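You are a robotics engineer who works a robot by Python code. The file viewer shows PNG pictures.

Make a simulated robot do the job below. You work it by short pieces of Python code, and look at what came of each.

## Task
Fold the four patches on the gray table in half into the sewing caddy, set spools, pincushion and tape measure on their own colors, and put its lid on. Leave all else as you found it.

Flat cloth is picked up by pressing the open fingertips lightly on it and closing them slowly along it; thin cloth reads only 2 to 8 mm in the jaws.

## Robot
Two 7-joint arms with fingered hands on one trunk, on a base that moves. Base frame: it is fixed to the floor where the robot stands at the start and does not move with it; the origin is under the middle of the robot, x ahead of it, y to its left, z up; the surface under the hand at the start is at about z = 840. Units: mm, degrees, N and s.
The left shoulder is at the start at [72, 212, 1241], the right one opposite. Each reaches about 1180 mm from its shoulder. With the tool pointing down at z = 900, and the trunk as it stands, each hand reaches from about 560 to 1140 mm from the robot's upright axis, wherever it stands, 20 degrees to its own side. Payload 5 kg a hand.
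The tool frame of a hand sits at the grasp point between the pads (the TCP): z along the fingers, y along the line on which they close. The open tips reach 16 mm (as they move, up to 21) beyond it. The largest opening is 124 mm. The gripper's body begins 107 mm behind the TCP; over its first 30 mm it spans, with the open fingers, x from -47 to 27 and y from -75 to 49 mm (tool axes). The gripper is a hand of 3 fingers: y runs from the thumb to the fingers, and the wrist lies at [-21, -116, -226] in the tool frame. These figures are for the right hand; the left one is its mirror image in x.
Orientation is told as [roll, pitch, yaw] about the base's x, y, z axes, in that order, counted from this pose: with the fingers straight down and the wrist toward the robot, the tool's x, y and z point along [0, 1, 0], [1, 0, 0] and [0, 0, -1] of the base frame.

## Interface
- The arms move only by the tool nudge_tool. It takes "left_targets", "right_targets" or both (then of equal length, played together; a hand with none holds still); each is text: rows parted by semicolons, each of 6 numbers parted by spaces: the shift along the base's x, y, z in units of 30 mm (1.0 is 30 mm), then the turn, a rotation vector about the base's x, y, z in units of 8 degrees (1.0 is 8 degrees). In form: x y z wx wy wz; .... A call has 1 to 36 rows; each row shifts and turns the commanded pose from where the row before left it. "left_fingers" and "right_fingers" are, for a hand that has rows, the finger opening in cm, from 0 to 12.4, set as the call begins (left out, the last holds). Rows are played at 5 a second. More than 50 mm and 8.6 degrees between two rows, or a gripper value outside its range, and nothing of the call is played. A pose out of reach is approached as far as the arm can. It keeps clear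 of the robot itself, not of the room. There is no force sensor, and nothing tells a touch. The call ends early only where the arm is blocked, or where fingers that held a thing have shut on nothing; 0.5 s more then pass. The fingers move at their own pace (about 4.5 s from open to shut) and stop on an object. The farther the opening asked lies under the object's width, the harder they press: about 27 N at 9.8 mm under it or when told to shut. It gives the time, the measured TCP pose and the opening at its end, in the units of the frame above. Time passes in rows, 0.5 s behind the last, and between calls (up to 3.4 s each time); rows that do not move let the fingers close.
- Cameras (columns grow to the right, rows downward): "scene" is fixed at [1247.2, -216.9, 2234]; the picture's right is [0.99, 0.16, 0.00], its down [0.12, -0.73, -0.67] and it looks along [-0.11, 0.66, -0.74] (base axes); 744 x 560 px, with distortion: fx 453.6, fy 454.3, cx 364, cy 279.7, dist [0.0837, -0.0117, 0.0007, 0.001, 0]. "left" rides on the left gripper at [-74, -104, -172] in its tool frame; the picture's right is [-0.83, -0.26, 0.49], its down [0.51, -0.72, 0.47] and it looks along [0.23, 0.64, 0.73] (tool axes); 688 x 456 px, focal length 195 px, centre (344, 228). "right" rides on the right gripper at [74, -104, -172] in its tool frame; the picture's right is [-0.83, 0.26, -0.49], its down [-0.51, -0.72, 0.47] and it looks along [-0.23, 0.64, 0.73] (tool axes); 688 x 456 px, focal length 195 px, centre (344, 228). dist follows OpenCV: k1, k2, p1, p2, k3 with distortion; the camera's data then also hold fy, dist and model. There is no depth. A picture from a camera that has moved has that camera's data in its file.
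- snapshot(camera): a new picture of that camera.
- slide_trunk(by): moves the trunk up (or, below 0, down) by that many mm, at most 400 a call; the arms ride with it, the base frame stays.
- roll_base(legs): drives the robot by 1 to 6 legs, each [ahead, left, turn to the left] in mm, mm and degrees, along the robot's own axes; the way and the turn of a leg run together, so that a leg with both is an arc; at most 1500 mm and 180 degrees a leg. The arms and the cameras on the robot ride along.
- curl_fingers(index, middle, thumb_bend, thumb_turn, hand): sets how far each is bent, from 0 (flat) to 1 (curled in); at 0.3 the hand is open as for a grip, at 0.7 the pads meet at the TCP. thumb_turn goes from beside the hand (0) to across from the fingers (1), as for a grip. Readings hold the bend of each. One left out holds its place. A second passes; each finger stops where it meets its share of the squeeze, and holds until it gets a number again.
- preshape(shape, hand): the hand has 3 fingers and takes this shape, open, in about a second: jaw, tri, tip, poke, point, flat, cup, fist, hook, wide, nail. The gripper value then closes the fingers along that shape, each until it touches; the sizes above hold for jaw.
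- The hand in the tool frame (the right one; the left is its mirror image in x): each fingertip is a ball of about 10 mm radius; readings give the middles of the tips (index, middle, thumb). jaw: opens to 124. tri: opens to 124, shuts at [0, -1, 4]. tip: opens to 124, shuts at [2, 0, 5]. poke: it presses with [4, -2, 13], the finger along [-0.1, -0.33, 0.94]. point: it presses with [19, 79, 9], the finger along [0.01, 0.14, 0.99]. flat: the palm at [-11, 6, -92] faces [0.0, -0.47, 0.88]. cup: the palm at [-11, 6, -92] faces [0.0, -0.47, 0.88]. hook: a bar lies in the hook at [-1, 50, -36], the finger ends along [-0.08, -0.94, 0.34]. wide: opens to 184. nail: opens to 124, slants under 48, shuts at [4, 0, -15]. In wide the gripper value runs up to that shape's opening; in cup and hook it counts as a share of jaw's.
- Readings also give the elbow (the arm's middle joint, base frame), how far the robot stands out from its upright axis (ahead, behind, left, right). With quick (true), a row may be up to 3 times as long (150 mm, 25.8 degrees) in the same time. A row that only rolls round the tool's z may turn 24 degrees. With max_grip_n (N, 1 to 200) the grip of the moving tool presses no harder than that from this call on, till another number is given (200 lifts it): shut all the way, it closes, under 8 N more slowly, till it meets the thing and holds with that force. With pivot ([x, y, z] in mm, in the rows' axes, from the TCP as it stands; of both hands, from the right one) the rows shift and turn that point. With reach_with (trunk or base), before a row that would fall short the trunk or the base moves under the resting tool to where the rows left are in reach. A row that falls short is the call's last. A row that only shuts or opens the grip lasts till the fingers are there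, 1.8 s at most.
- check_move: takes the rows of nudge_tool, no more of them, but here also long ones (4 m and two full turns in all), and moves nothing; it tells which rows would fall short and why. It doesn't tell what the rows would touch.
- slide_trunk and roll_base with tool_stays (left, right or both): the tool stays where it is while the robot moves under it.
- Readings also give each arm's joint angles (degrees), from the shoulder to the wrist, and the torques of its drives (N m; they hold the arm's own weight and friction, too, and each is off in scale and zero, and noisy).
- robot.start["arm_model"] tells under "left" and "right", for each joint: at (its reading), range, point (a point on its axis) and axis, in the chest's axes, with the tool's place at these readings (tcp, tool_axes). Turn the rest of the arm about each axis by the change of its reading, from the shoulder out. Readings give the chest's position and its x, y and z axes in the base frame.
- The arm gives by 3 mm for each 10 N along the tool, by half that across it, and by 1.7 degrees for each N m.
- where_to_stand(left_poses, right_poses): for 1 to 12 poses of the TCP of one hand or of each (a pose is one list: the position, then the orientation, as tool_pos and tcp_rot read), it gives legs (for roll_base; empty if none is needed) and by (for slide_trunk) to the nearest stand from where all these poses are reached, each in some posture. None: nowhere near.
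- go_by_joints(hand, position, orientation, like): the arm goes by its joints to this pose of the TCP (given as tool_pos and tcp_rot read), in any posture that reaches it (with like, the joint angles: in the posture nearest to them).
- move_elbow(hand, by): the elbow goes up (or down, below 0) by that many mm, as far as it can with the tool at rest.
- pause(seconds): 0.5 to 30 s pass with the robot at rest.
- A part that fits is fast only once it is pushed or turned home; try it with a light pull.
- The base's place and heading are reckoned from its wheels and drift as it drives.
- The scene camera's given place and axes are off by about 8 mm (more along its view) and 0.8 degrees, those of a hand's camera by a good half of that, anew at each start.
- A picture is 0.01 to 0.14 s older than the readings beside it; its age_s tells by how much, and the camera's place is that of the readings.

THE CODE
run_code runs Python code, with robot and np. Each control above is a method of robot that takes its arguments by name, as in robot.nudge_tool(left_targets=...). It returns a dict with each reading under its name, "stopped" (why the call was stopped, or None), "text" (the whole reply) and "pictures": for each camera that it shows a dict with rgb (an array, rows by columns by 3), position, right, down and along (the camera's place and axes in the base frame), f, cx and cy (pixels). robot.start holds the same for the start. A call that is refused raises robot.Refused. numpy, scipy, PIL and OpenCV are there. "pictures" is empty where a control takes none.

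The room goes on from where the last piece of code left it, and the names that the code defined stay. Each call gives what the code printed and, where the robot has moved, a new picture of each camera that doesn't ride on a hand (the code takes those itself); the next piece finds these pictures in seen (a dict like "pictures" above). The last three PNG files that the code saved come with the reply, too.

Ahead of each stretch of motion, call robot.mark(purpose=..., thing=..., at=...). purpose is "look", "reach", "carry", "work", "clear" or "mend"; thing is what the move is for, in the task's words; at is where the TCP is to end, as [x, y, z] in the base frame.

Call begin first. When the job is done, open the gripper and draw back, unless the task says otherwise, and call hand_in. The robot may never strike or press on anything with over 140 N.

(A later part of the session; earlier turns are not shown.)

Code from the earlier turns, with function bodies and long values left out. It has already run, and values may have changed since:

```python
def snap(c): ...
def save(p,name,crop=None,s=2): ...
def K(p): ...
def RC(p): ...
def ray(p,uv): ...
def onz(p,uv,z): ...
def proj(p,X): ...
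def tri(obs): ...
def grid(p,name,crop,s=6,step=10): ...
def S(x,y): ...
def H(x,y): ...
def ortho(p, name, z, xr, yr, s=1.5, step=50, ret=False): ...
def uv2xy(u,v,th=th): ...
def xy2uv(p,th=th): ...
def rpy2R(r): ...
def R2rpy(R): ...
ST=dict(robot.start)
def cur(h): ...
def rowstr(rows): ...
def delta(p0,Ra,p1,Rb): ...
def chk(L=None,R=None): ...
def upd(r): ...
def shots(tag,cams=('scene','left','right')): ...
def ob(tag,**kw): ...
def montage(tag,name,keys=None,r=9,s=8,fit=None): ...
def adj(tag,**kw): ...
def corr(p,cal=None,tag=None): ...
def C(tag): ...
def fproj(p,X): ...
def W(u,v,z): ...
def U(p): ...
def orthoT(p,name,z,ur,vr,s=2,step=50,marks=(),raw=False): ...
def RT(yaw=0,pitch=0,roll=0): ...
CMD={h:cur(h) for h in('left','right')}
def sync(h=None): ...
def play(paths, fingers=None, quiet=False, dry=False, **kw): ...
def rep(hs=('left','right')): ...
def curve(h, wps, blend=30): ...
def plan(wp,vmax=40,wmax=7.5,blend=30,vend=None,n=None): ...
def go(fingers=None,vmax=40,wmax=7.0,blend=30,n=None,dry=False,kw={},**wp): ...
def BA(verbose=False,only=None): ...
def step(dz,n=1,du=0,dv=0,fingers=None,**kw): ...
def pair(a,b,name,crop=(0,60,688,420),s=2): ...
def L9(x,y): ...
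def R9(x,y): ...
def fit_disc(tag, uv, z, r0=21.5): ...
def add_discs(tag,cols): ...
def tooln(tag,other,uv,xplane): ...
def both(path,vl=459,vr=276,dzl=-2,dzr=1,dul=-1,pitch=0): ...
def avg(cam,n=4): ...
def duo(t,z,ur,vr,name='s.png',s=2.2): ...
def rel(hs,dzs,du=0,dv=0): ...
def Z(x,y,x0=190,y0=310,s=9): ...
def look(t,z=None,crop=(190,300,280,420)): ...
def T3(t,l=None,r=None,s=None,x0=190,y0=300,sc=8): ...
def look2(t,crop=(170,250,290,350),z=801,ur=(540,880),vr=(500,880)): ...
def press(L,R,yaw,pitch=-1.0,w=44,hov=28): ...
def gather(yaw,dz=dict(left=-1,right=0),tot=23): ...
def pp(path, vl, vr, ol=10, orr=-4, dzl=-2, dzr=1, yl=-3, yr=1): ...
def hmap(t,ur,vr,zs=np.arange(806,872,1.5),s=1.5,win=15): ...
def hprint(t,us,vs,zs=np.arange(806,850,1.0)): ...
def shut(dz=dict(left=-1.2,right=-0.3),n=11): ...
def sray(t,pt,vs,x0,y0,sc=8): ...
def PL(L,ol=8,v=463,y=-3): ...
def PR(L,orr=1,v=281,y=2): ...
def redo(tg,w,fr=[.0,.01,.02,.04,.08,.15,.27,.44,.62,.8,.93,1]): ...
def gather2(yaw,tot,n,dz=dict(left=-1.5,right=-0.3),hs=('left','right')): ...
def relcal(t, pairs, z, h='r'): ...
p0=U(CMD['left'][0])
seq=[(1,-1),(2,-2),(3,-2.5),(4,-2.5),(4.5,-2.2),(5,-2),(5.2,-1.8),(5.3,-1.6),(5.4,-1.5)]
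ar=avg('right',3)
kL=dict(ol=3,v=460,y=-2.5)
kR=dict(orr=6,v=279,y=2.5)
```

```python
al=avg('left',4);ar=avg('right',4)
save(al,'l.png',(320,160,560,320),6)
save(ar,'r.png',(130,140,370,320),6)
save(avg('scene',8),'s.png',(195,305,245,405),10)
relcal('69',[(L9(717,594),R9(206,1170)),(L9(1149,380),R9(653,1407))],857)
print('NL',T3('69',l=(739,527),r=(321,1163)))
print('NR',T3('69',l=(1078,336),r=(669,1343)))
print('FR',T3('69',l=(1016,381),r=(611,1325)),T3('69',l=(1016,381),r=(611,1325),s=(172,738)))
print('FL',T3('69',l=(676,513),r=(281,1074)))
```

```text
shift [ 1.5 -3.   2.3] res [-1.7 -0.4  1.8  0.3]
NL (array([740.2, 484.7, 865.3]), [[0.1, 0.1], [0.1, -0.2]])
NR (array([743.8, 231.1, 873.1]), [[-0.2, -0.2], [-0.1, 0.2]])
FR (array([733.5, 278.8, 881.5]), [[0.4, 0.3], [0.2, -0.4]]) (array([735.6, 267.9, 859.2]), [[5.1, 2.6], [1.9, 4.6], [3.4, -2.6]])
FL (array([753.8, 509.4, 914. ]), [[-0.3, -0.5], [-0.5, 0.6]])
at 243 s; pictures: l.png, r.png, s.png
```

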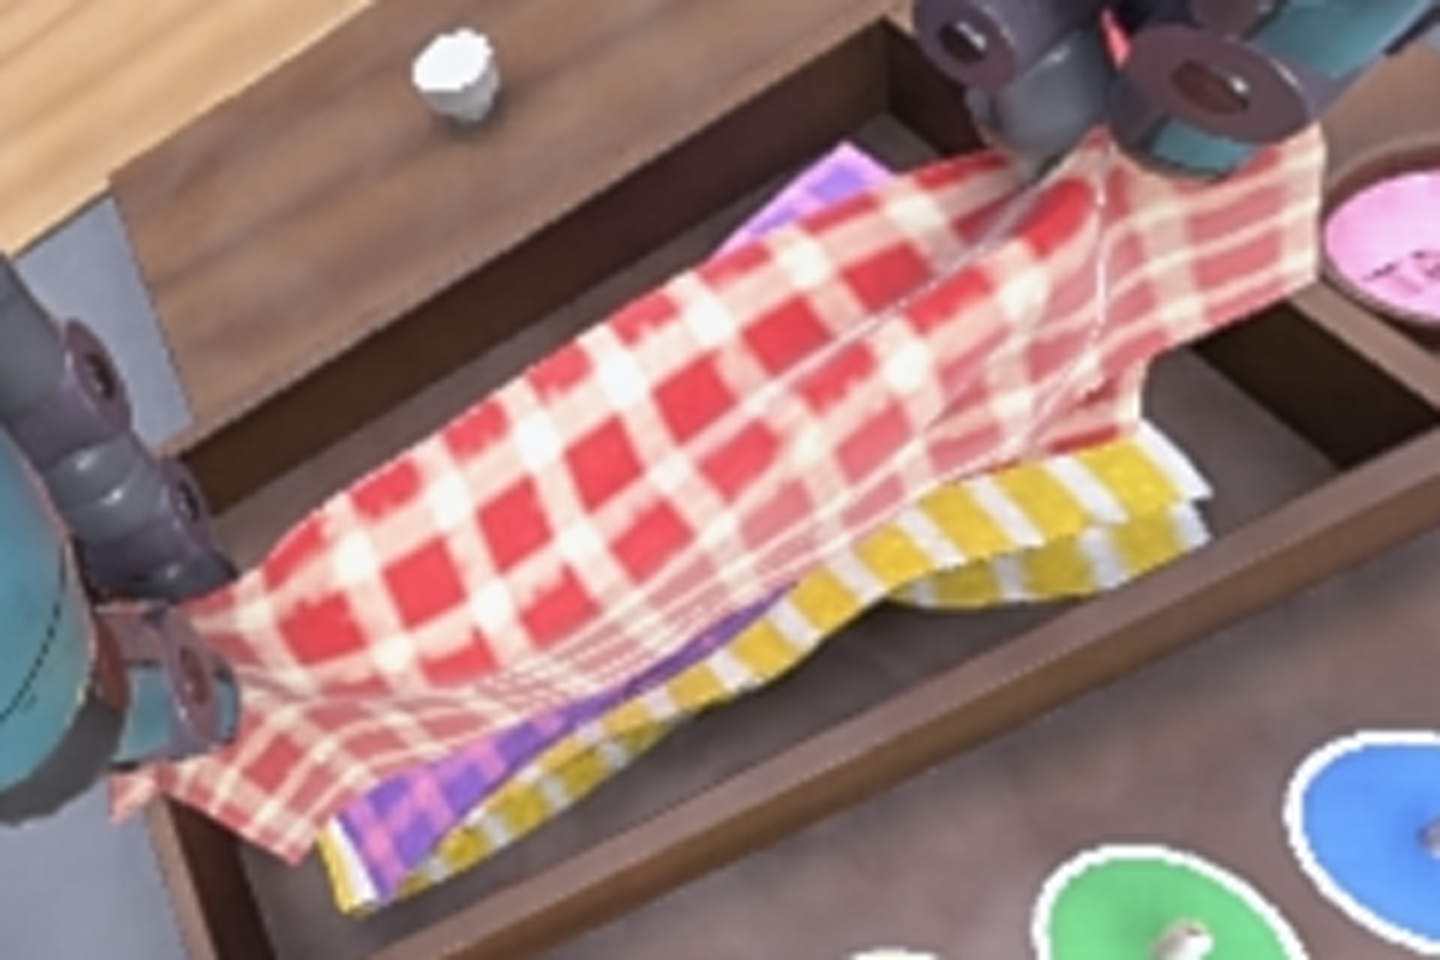

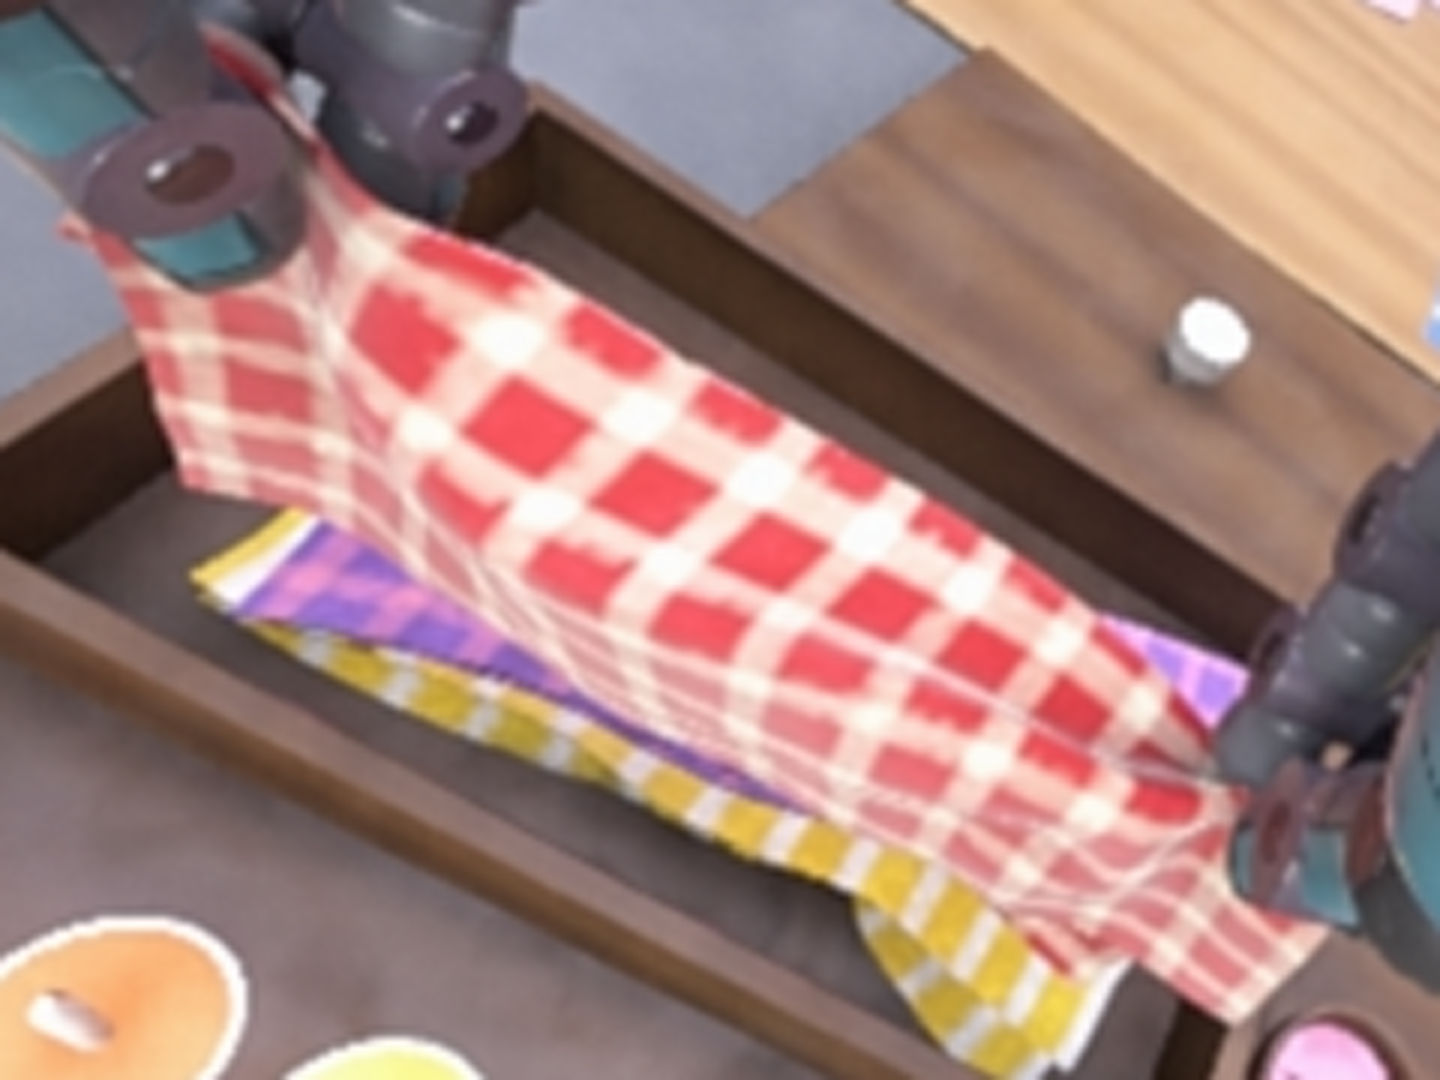

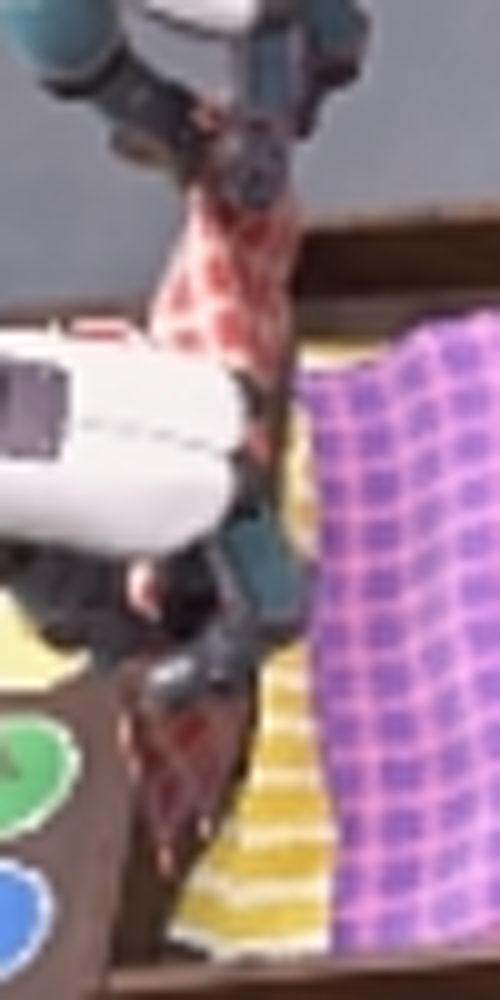

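```python
print('A',sray('69',(165,870),(235,245,255,270,280),195,305,10))
print('B',sray('69',(205,830),(235,245,255,270,280),195,305,10))
print('C',sray('69',(128,762),(235,245,255,270,280),195,305,10))
def vray(t,h,pt,us):
    o,v=ray(C(t+h),pt);ou=U(o);vu=U(v)
    return [np.round(ou+(zz-ou[2])/vu[2]*vu,1).tolist() for zz in us]
for nm,a,b in [('NR',Z(1318,278,320,160,6),Z(1228,1022,130,140,6)),('FR',Z(1138,428,320,160,6),Z(1070,976,130,140,6)),('NL',Z(297,866,320,160,6),Z(182,487,130,140,6))]:
    print(nm,vray('69','l',a,(860,875,890,905)),'\n  ',vray('69','r',b,(860,875,890,905)))
    X,e=tri([(C('69l'),a),(C('69r'),b)]);print('  ',U(X),np.round(e,1).tolist())
# scene camera bias near the caddy: rim corners
print([U(onz(C('69s'),Z(*p,190,300,8),857)).round(1).tolist() for p in [(113,835),(213,218),(608,190),(583,808)]])
print([U(onz(C('69l'),p,857)).round(1).tolist() for p in [L9(717,594),L9(1149,380)]])
```

```text
A [[739.8, 235.0, 904.9], [734.3, 245.0, 887.1], [728.8, 255.0, 869.3], [720.5, 270.0, 842.6], [714.9, 280.0, 824.8]]
B [[757.2, 235.0, 927.4], [751.9, 245.0, 909.9], [746.6, 255.0, 892.4], [738.7, 270.0, 866.1], [733.4, 280.0, 848.6]]
C [[744.6, 235.0, 972.2], [739.1, 245.0, 955.3], [733.7, 255.0, 938.4], [725.5, 270.0, 913.0], [720.0, 280.0, 896.1]]
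NR [[750.0, 221.3, 860.0], [744.5, 230.0, 875.0], [739.0, 238.7, 890.0], [733.5, 247.4, 905.0]] 
   [[750.5, 226.4, 860.0], [745.2, 232.5, 875.0], [739.9, 238.6, 890.0], [734.5, 244.7, 905.0]]
   [739.5 238.6 889.8] [[-0.3, -0.3], [-0.1, 0.3]]
FR [[739.7, 269.3, 860.0], [734.7, 275.6, 875.0], [729.8, 281.9, 890.0], [724.8, 288.1, 905.0]] 
   [[741.6, 269.9, 860.0], [736.7, 273.7, 875.0], [731.9, 277.6, 890.0], [727.0, 281.4, 905.0]]
   [739.3 271.  864.2] [[-0.6, -0.5], [-0.3, 0.6]]
NL [[741.5, 487.1, 860.0], [736.4, 482.4, 875.0], [731.3, 477.7, 890.0], [726.2, 473.0, 905.0]] 
   [[742.0, 488.0, 860.0], [737.1, 480.5, 875.0], [732.2, 473.1, 890.0], [727.3, 465.6, 905.0]]
   [740.2 485.7 864.5] [[-0.1, -0.2], [-0.2, 0.2]]
[[707.8, 220.3, 857.0], [708.2, 523.7, 857.0], [886.4, 522.8, 857.0], [893.5, 212.8, 857.0]]
[[707.5, 522.6, 857.0], [707.1, 219.9, 857.0]]
at 243 s; pictures: none, as the robot has not moved
```

```python
kL=dict(ol=3,v=457,y=-3);kR=dict(orr=6,v=279,y=3)
robot.mark(purpose='work',thing='red patch',at=W(783,279,906).tolist())
go(left=PL([(890,988),(903,972),(900,954),(860,947),(812,935),(770,926)],**kL),right=PR([(890,990),(903,968),(900,941),(860,932),(815,916),(777,906)],**kR),vmax=19,blend=12)
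look('70');duo('70',846,(700,920),(200,540),s=2.0)
```

```text
left t 247.7 uvz [773.8 456.4 926.8] err [ 0.8 -0.6  0.8] rot [ 0.  -0.1 -0.2] w 0.0 tips [[-10.2, 6.5, 6.5], [15.6, 0.3, 3.5], [-1.2, -11.9, 5.2]] tipz [920.3 923.3 921.6] 
   tq [46.52, -4.52, 13.25, 6.32, -0.93, 0.0, 0.16] q [102.6, 7.6, -81.9, 86.0, 39.6, -84.1, 73.7]
right t 247.7 uvz [782.6 279.4 905.7] err [-0.4  0.4 -0.3] rot [ 0.2  0.2 -0. ] w 0.0 tips [[9.2, 1.4, 5.2], [-15.6, 3.1, 2.9], [-1.0, -13.9, 4.2]] tipz [900.5 902.7 901.5] 
   tq [33.01, 8.36, 17.81, 1.52, -0.61, 1.13, 0.03] q [95.4, 64.8, -74.8, 99.5, 58.6, -56.1, 38.3]
at 248 s; pictures: scene, l.png, r.png, s.png
```

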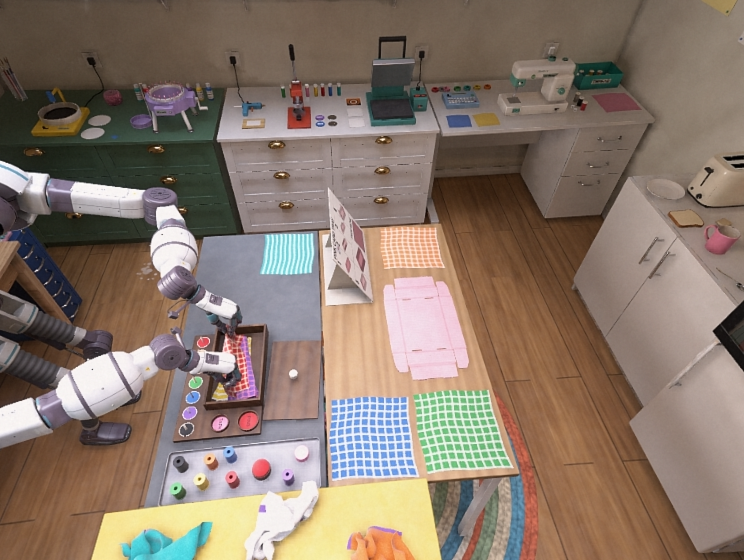

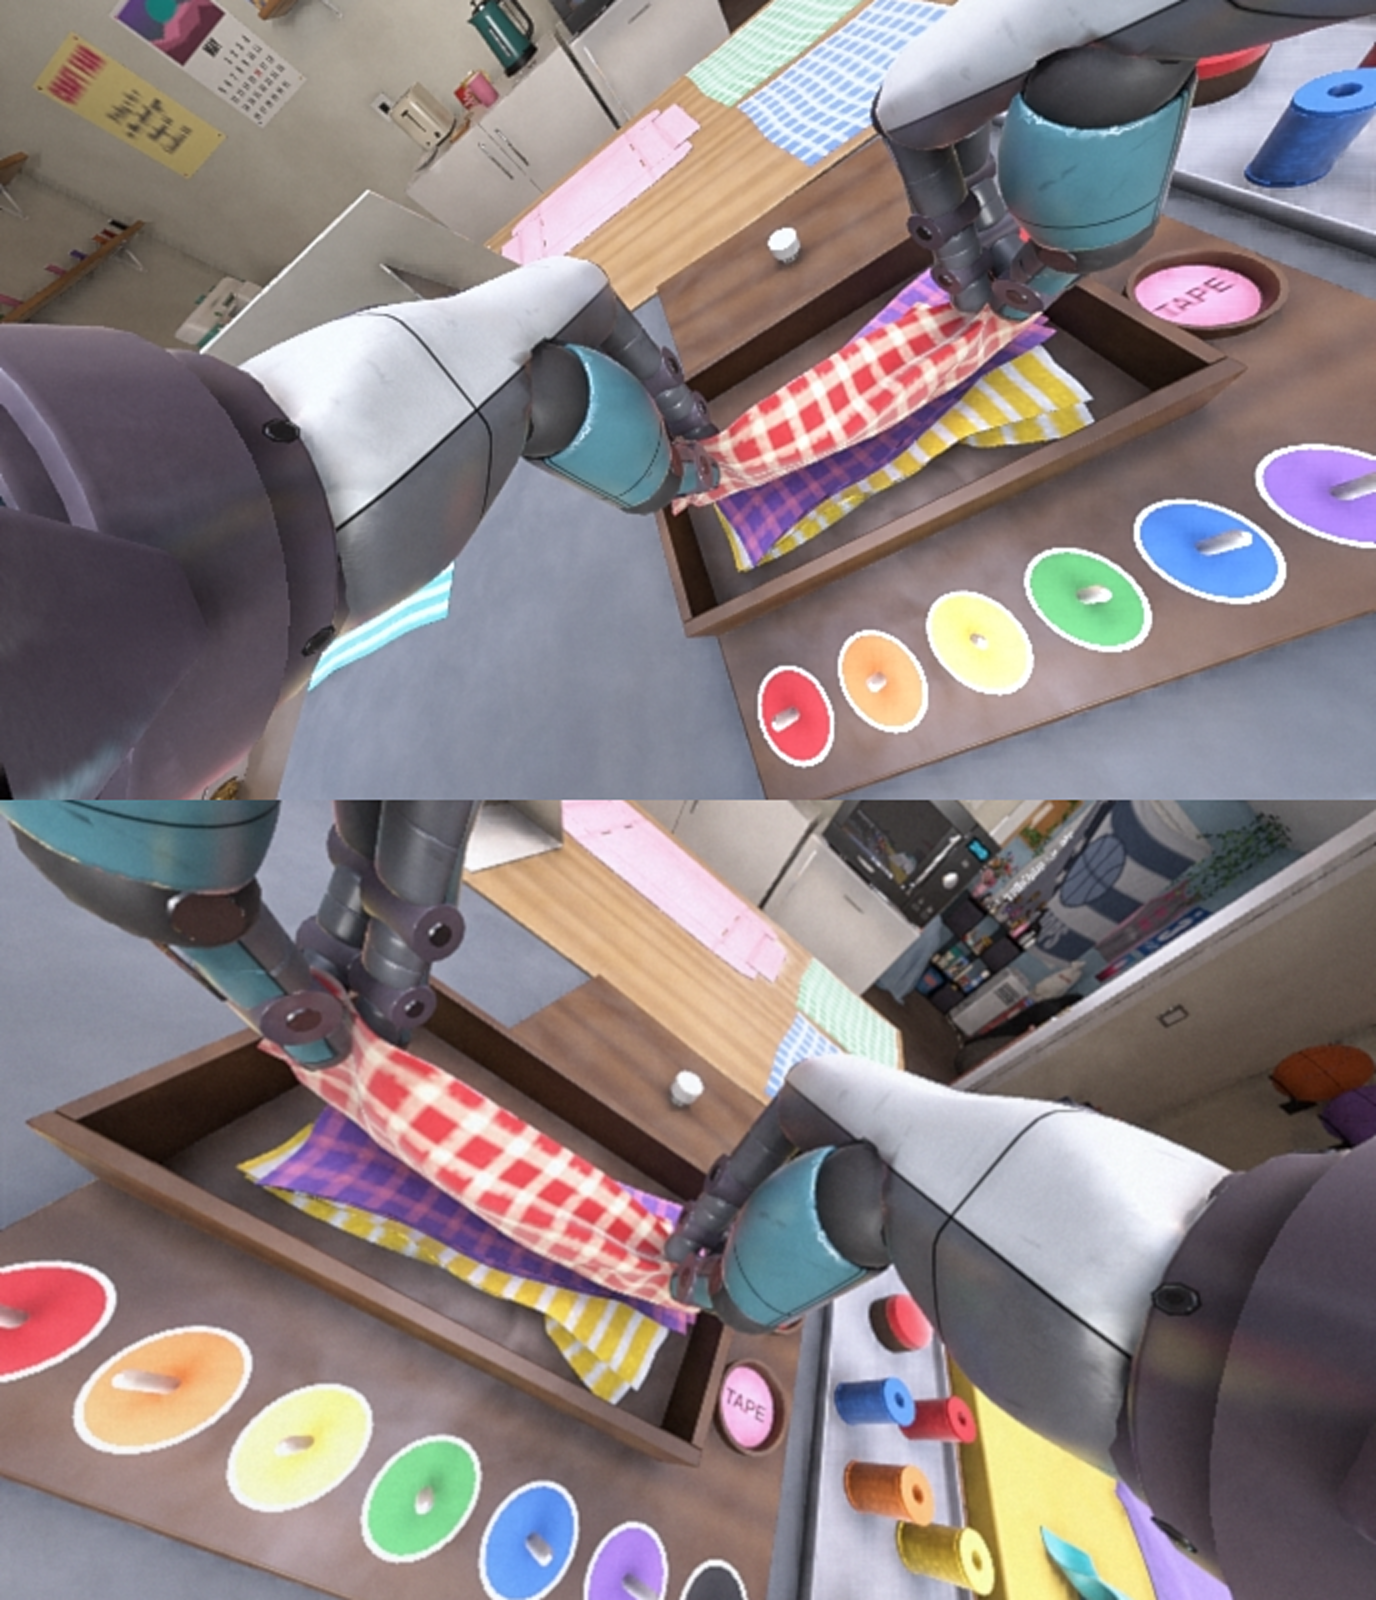

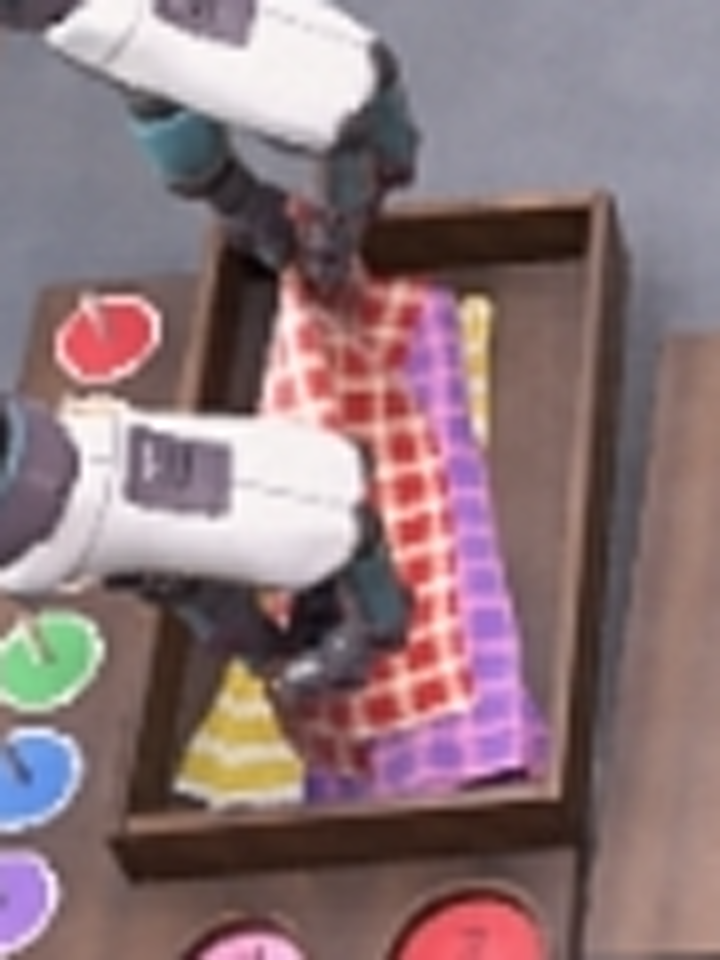

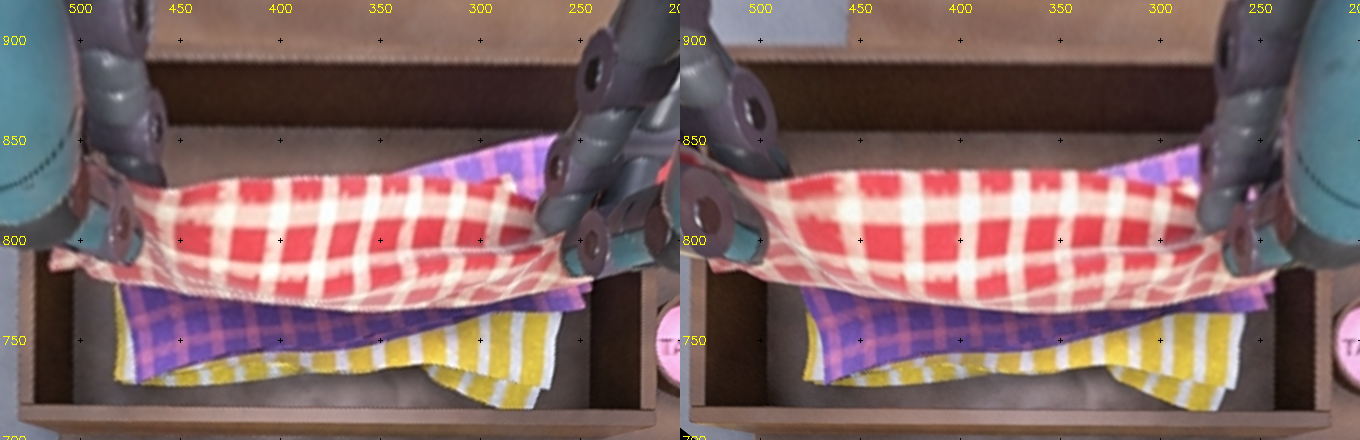

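```python
robot.mark(purpose='work',thing='red patch',at=W(758,279,876).tolist())
go(left=PL([(790,924,0,-1),(808,917,0,-2),(807,908,0,-2),(774,878,0,-1)],**kL),right=PR([(773,902),(770,898),(767,894),(752,877)],**kR),vmax=9,blend=5)
look('71');duo('71',850,(700,900),(210,530),s=2.2)
save(avg('scene',8),'r.png',(205,320,275,410),12)
```

```text
left t 250.6 uvz [777.8 455.4 877.9] err [ 0.8 -0.6 -0.1] rot [ 0.   0.  -0.2] w 0.0 tips [[-10.2, 6.5, 6.5], [15.6, 0.3, 3.5], [-1.2, -11.9, 5.2]] tipz [871.4 874.4 872.7] 
   tq [46.73, -4.67, 12.75, 6.54, -0.8, -0.02, 0.12] q [100.1, 7.2, -84.2, 83.7, 37.2, -80.6, 74.5]
right t 250.6 uvz [757.8 280.3 876.7] err [-0.2  1.3 -0.3] rot [ 0.2  0.3 -0. ] w 0.0 tips [[9.2, 1.4, 5.2], [-15.6, 3.1, 2.9], [-1.0, -13.9, 4.2]] tipz [871.5 873.7 872.5] 
   tq [31.64, 10.4, 18.11, 2.18, -0.53, 0.85, -0.01] q [93.3, 66.8, -76.4, 102.5, 55.8, -53.7, 41.4]
at 251 s; pictures: scene, l.png, s.png, r.png
```

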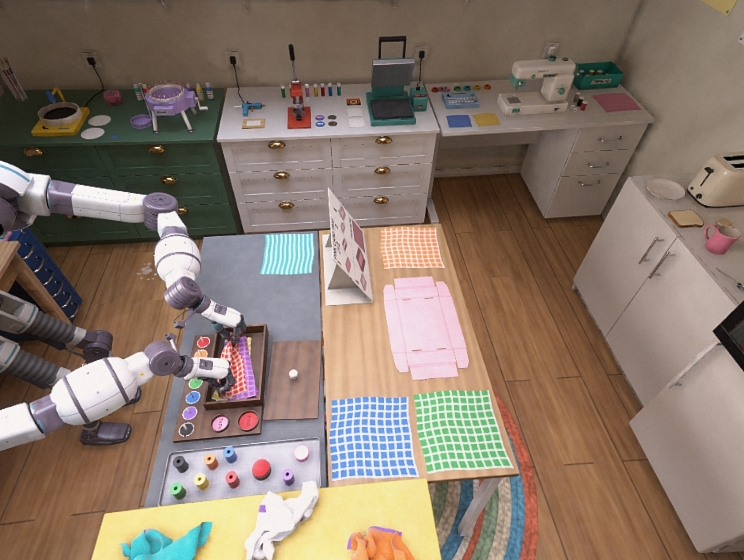

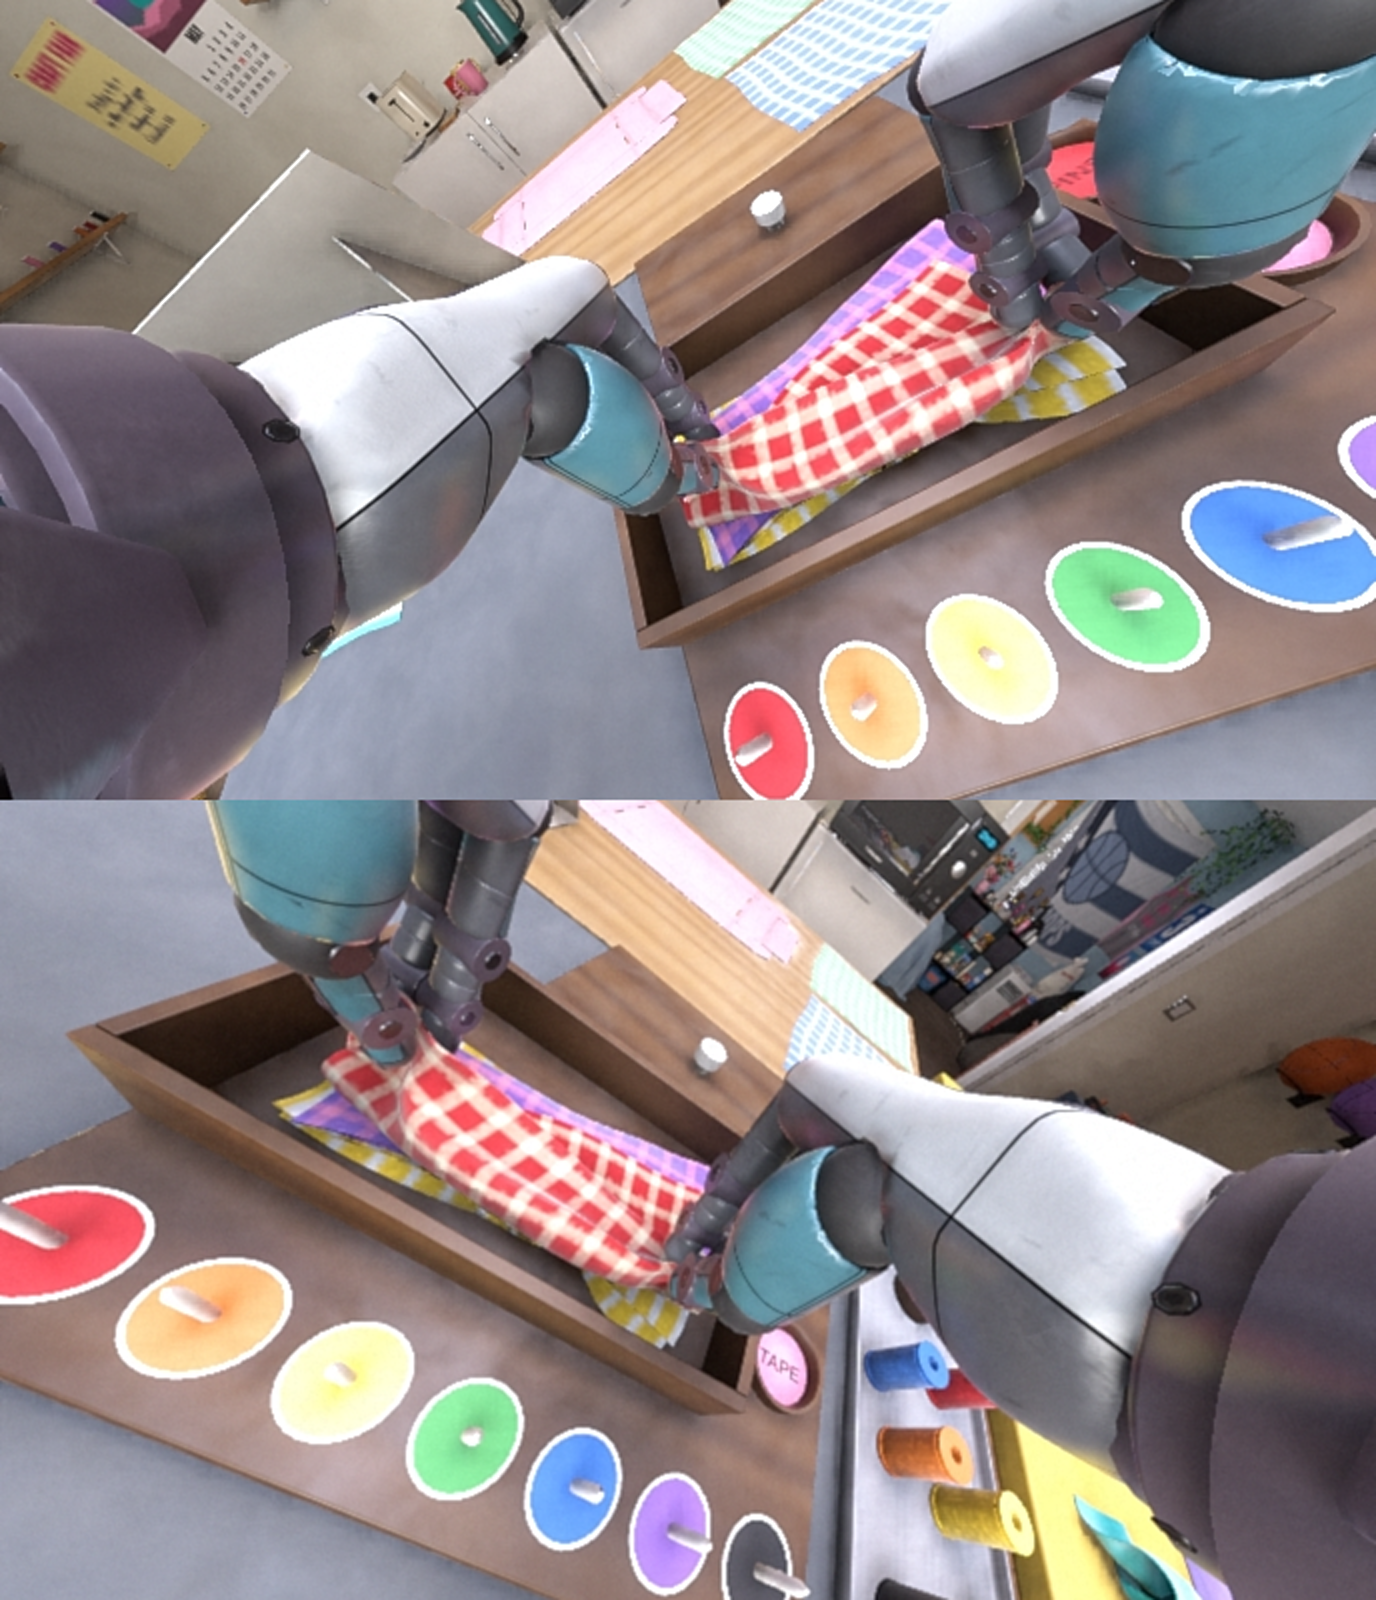

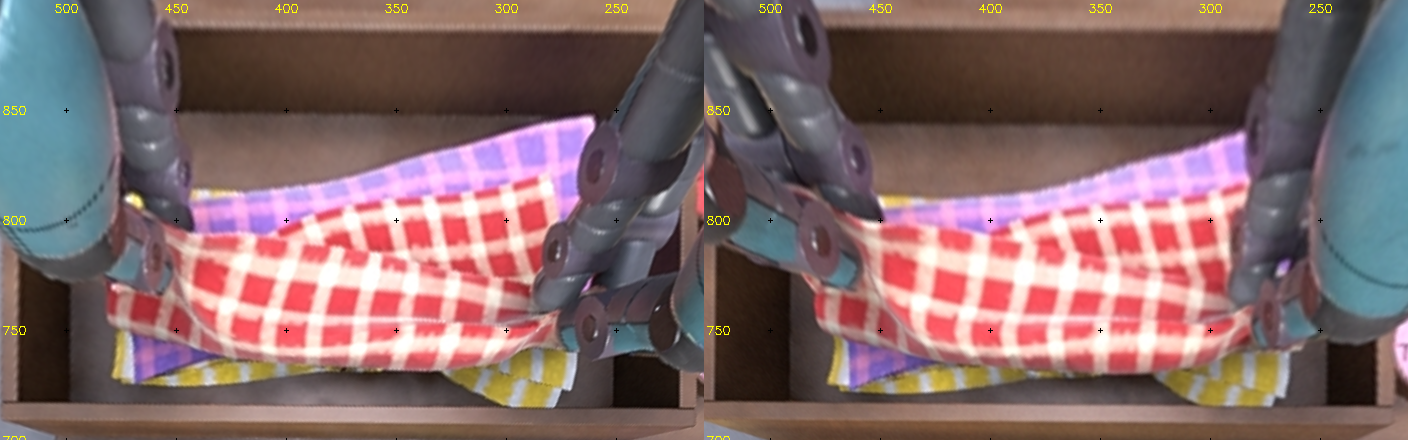

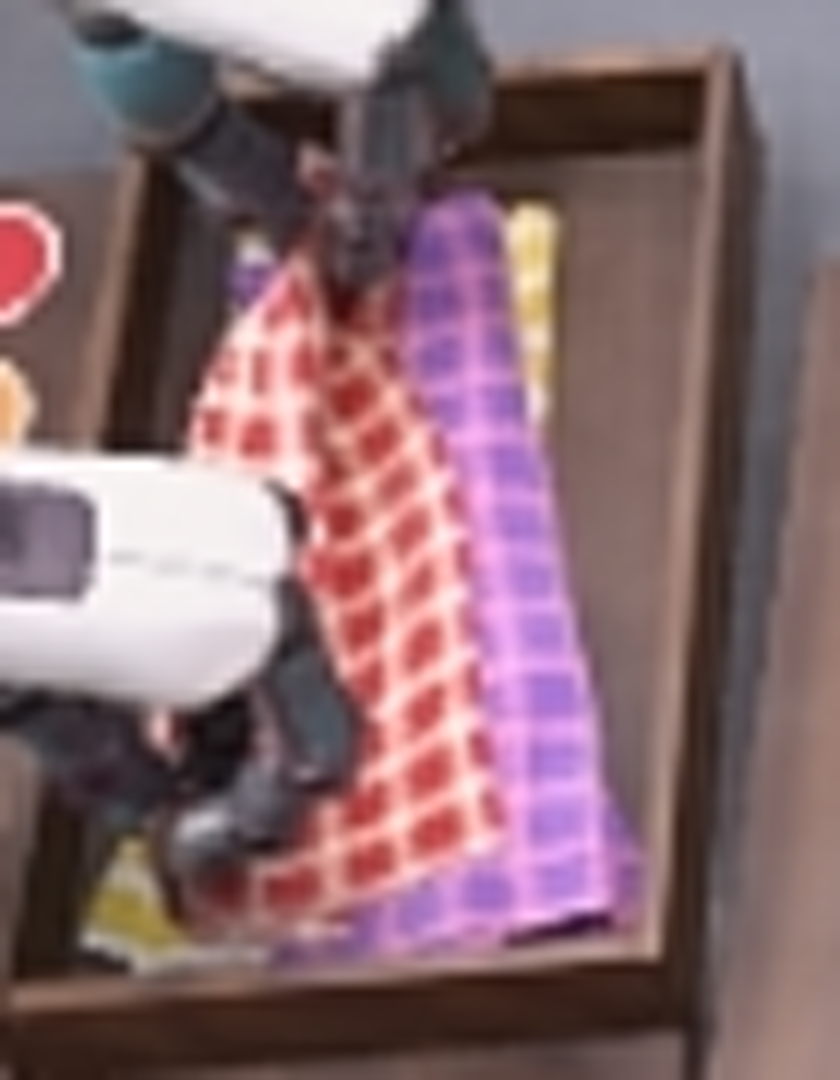

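```python
look('72'); duo('72',850,(690,900),(200,540),'s.png',2.2); rep()
for h in ('left','right'): print(h,[np.round(U(np.array(t)),1).tolist() for t in ST[h+'_fingertips']])
```

```text
left t 250.6 uvz [777.8 455.4 877.9] err [ 0.8 -0.6 -0.1] rot [ 0.   0.  -0.2] w 0.0 tips [[-10.2, 6.5, 6.5], [15.6, 0.3, 3.5], [-1.2, -11.9, 5.2]] tipz [871.4 874.4 872.7] 
   tq [46.73, -4.67, 12.75, 6.54, -0.8, -0.02, 0.12] q [100.1, 7.2, -84.2, 83.7, 37.2, -80.6, 74.5]
right t 250.6 uvz [757.8 280.3 876.7] err [-0.2  1.3 -0.3] rot [ 0.2  0.3 -0. ] w 0.0 tips [[9.2, 1.4, 5.2], [-15.6, 3.1, 2.9], [-1.0, -13.9, 4.2]] tipz [871.5 873.7 872.5] 
   tq [31.64, 10.4, 18.11, 2.18, -0.53, 0.85, -0.01] q [93.3, 66.8, -76.4, 102.5, 55.8, -53.7, 41.4]
left [[-8.4, 8.7, 6.5], [15.2, -3.4, 3.5], [-4.0, -11.3, 5.2]]
right [[9.3, -0.8, 5.2], [-14.4, 6.7, 2.9], [-4.3, -13.3, 4.2]]
at 251 s; pictures: l.png, r.png, s.png
```

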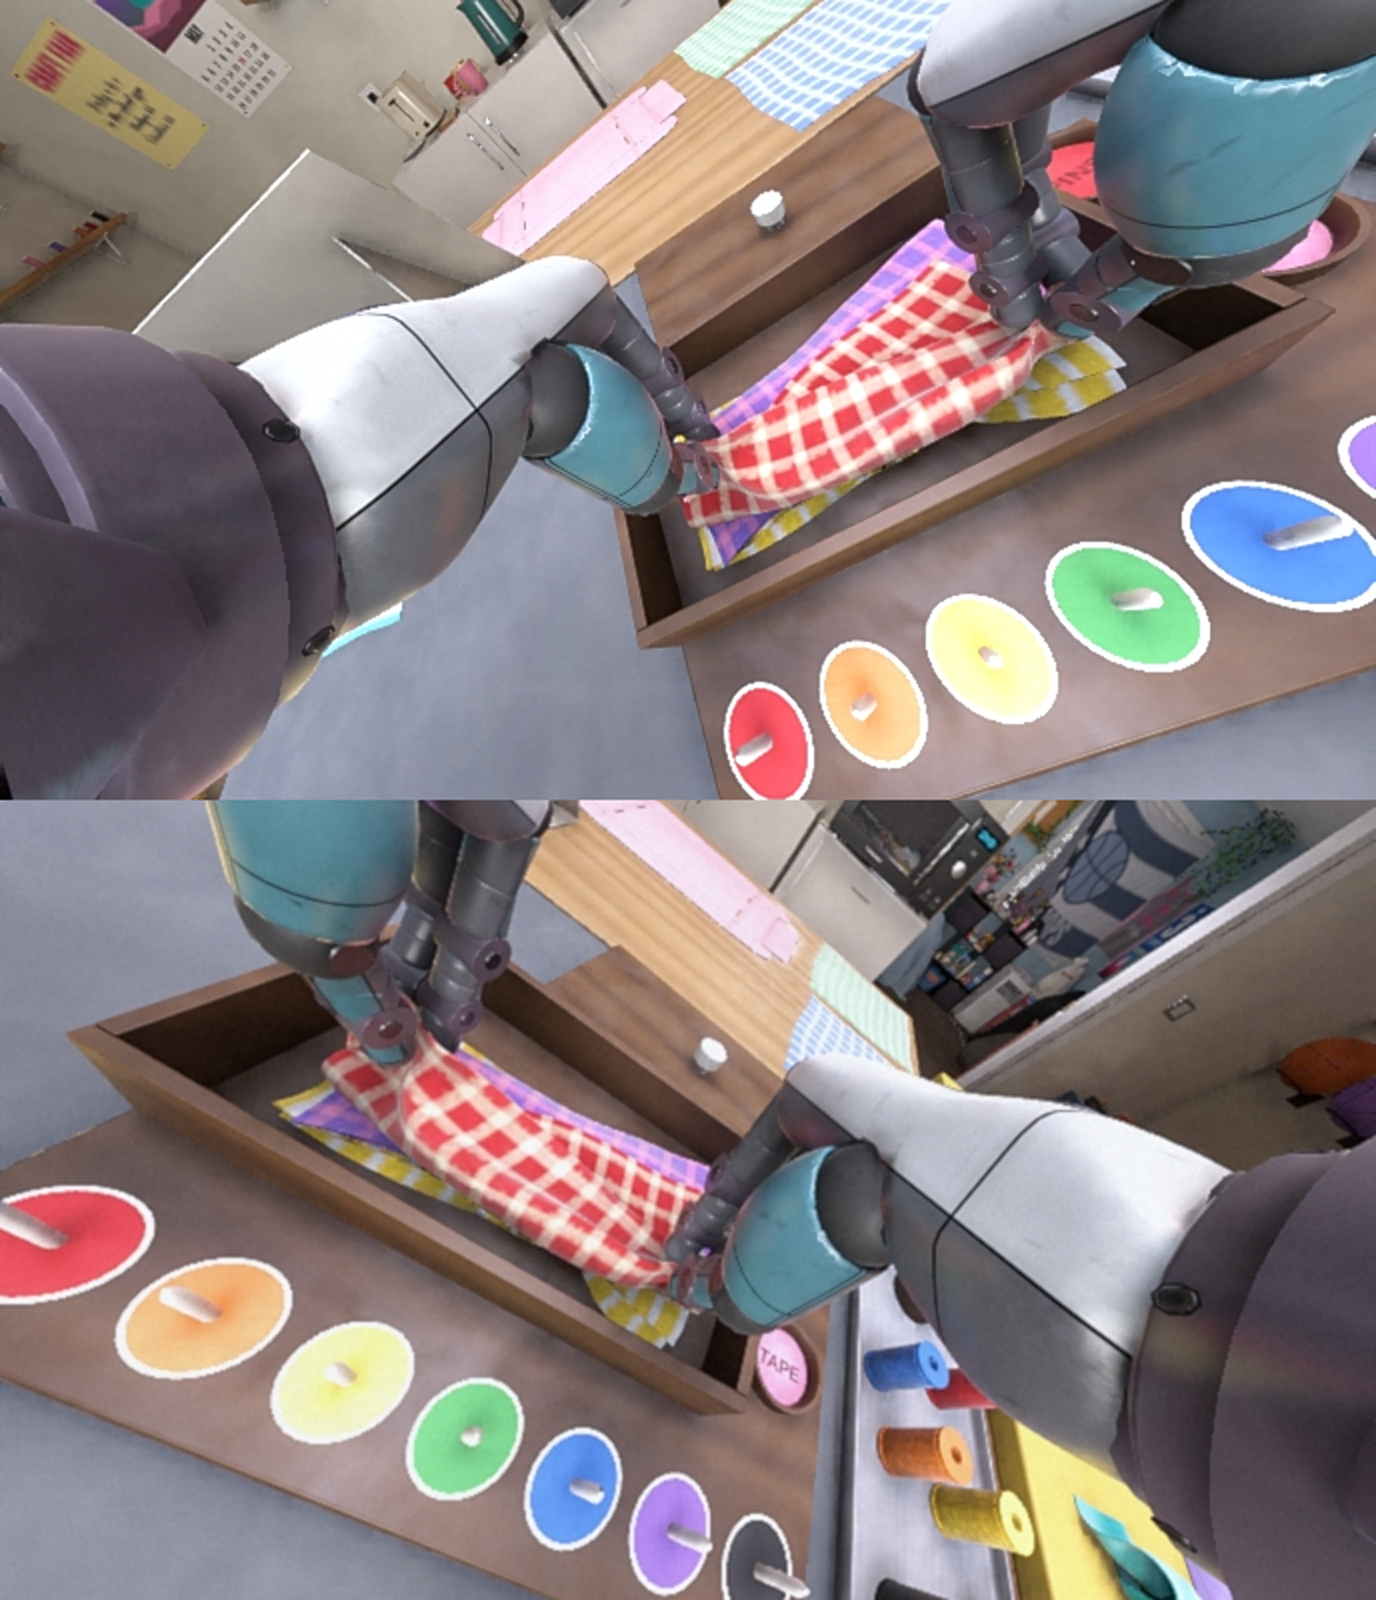

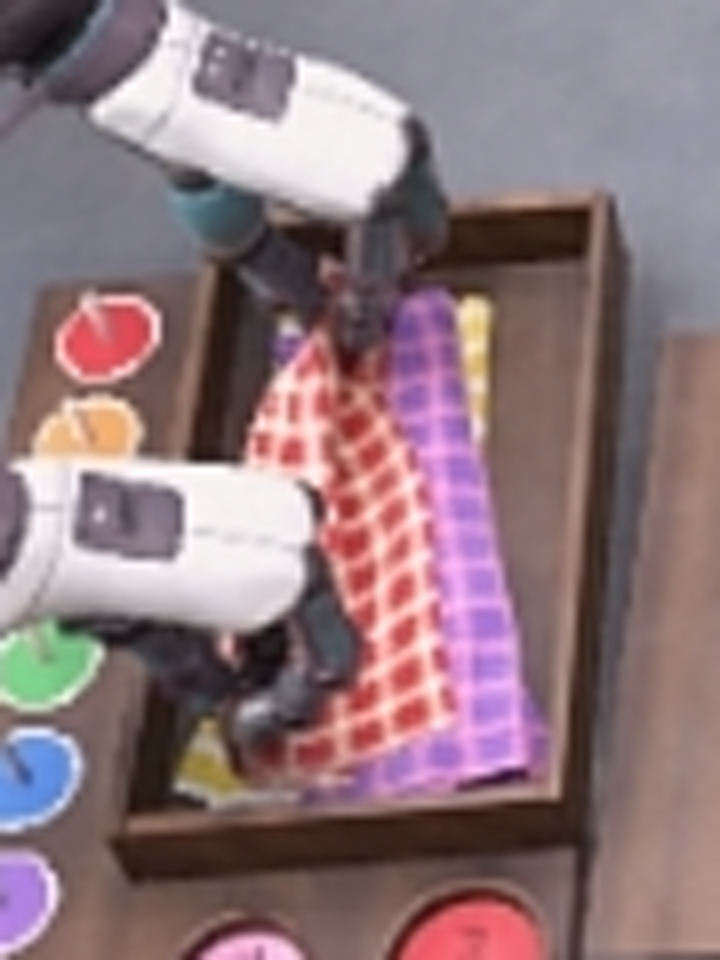

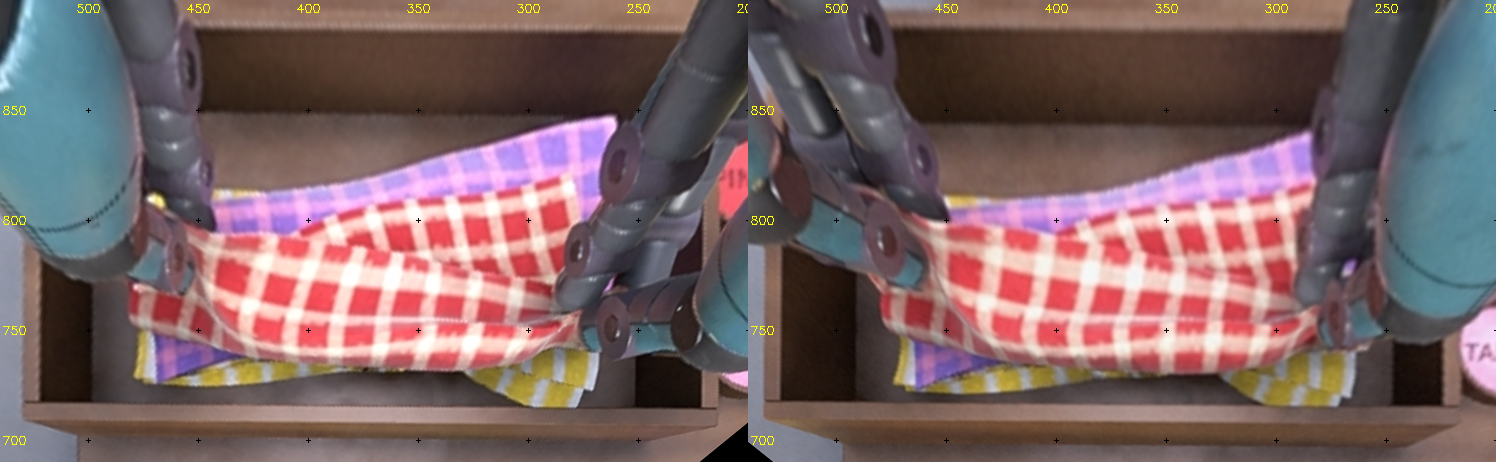

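```python
robot.mark(purpose='mend',thing='red patch',at=W(768,279,903).tolist())
p0=U(CMD['right'][0]);R0=CMD['right'][1]
path=[(0,0),(0,1),(1,3),(2,7),(4,13),(7,20),(10,26)]
play({'right':[(W(p0[0]+a,p0[1],p0[2]+b),R0) for a,b in path]},{'right':34})
look('73'); duo('73',850,(690,900),(200,540),'s.png',2.2)
```

```text
right t 253.1 uvz [768.1 280.  903. ] err [0.1 1.  0. ] rot [ 0.3  0.2 16.8] w 29.7 tips [[9.2, 27.3, 4.7], [-16.0, 26.6, 5.3], [-0.2, -27.9, 3.6]] tipz [898.3 897.6 899.4] 
   tq [32.05, 8.67, 17.43, 1.25, -0.51, 0.95, 0.05] q [95.0, 66.2, -75.1, 101.7, 58.0, -55.9, 39.6]
at 253 s; pictures: scene, l.png, r.png, s.png
```

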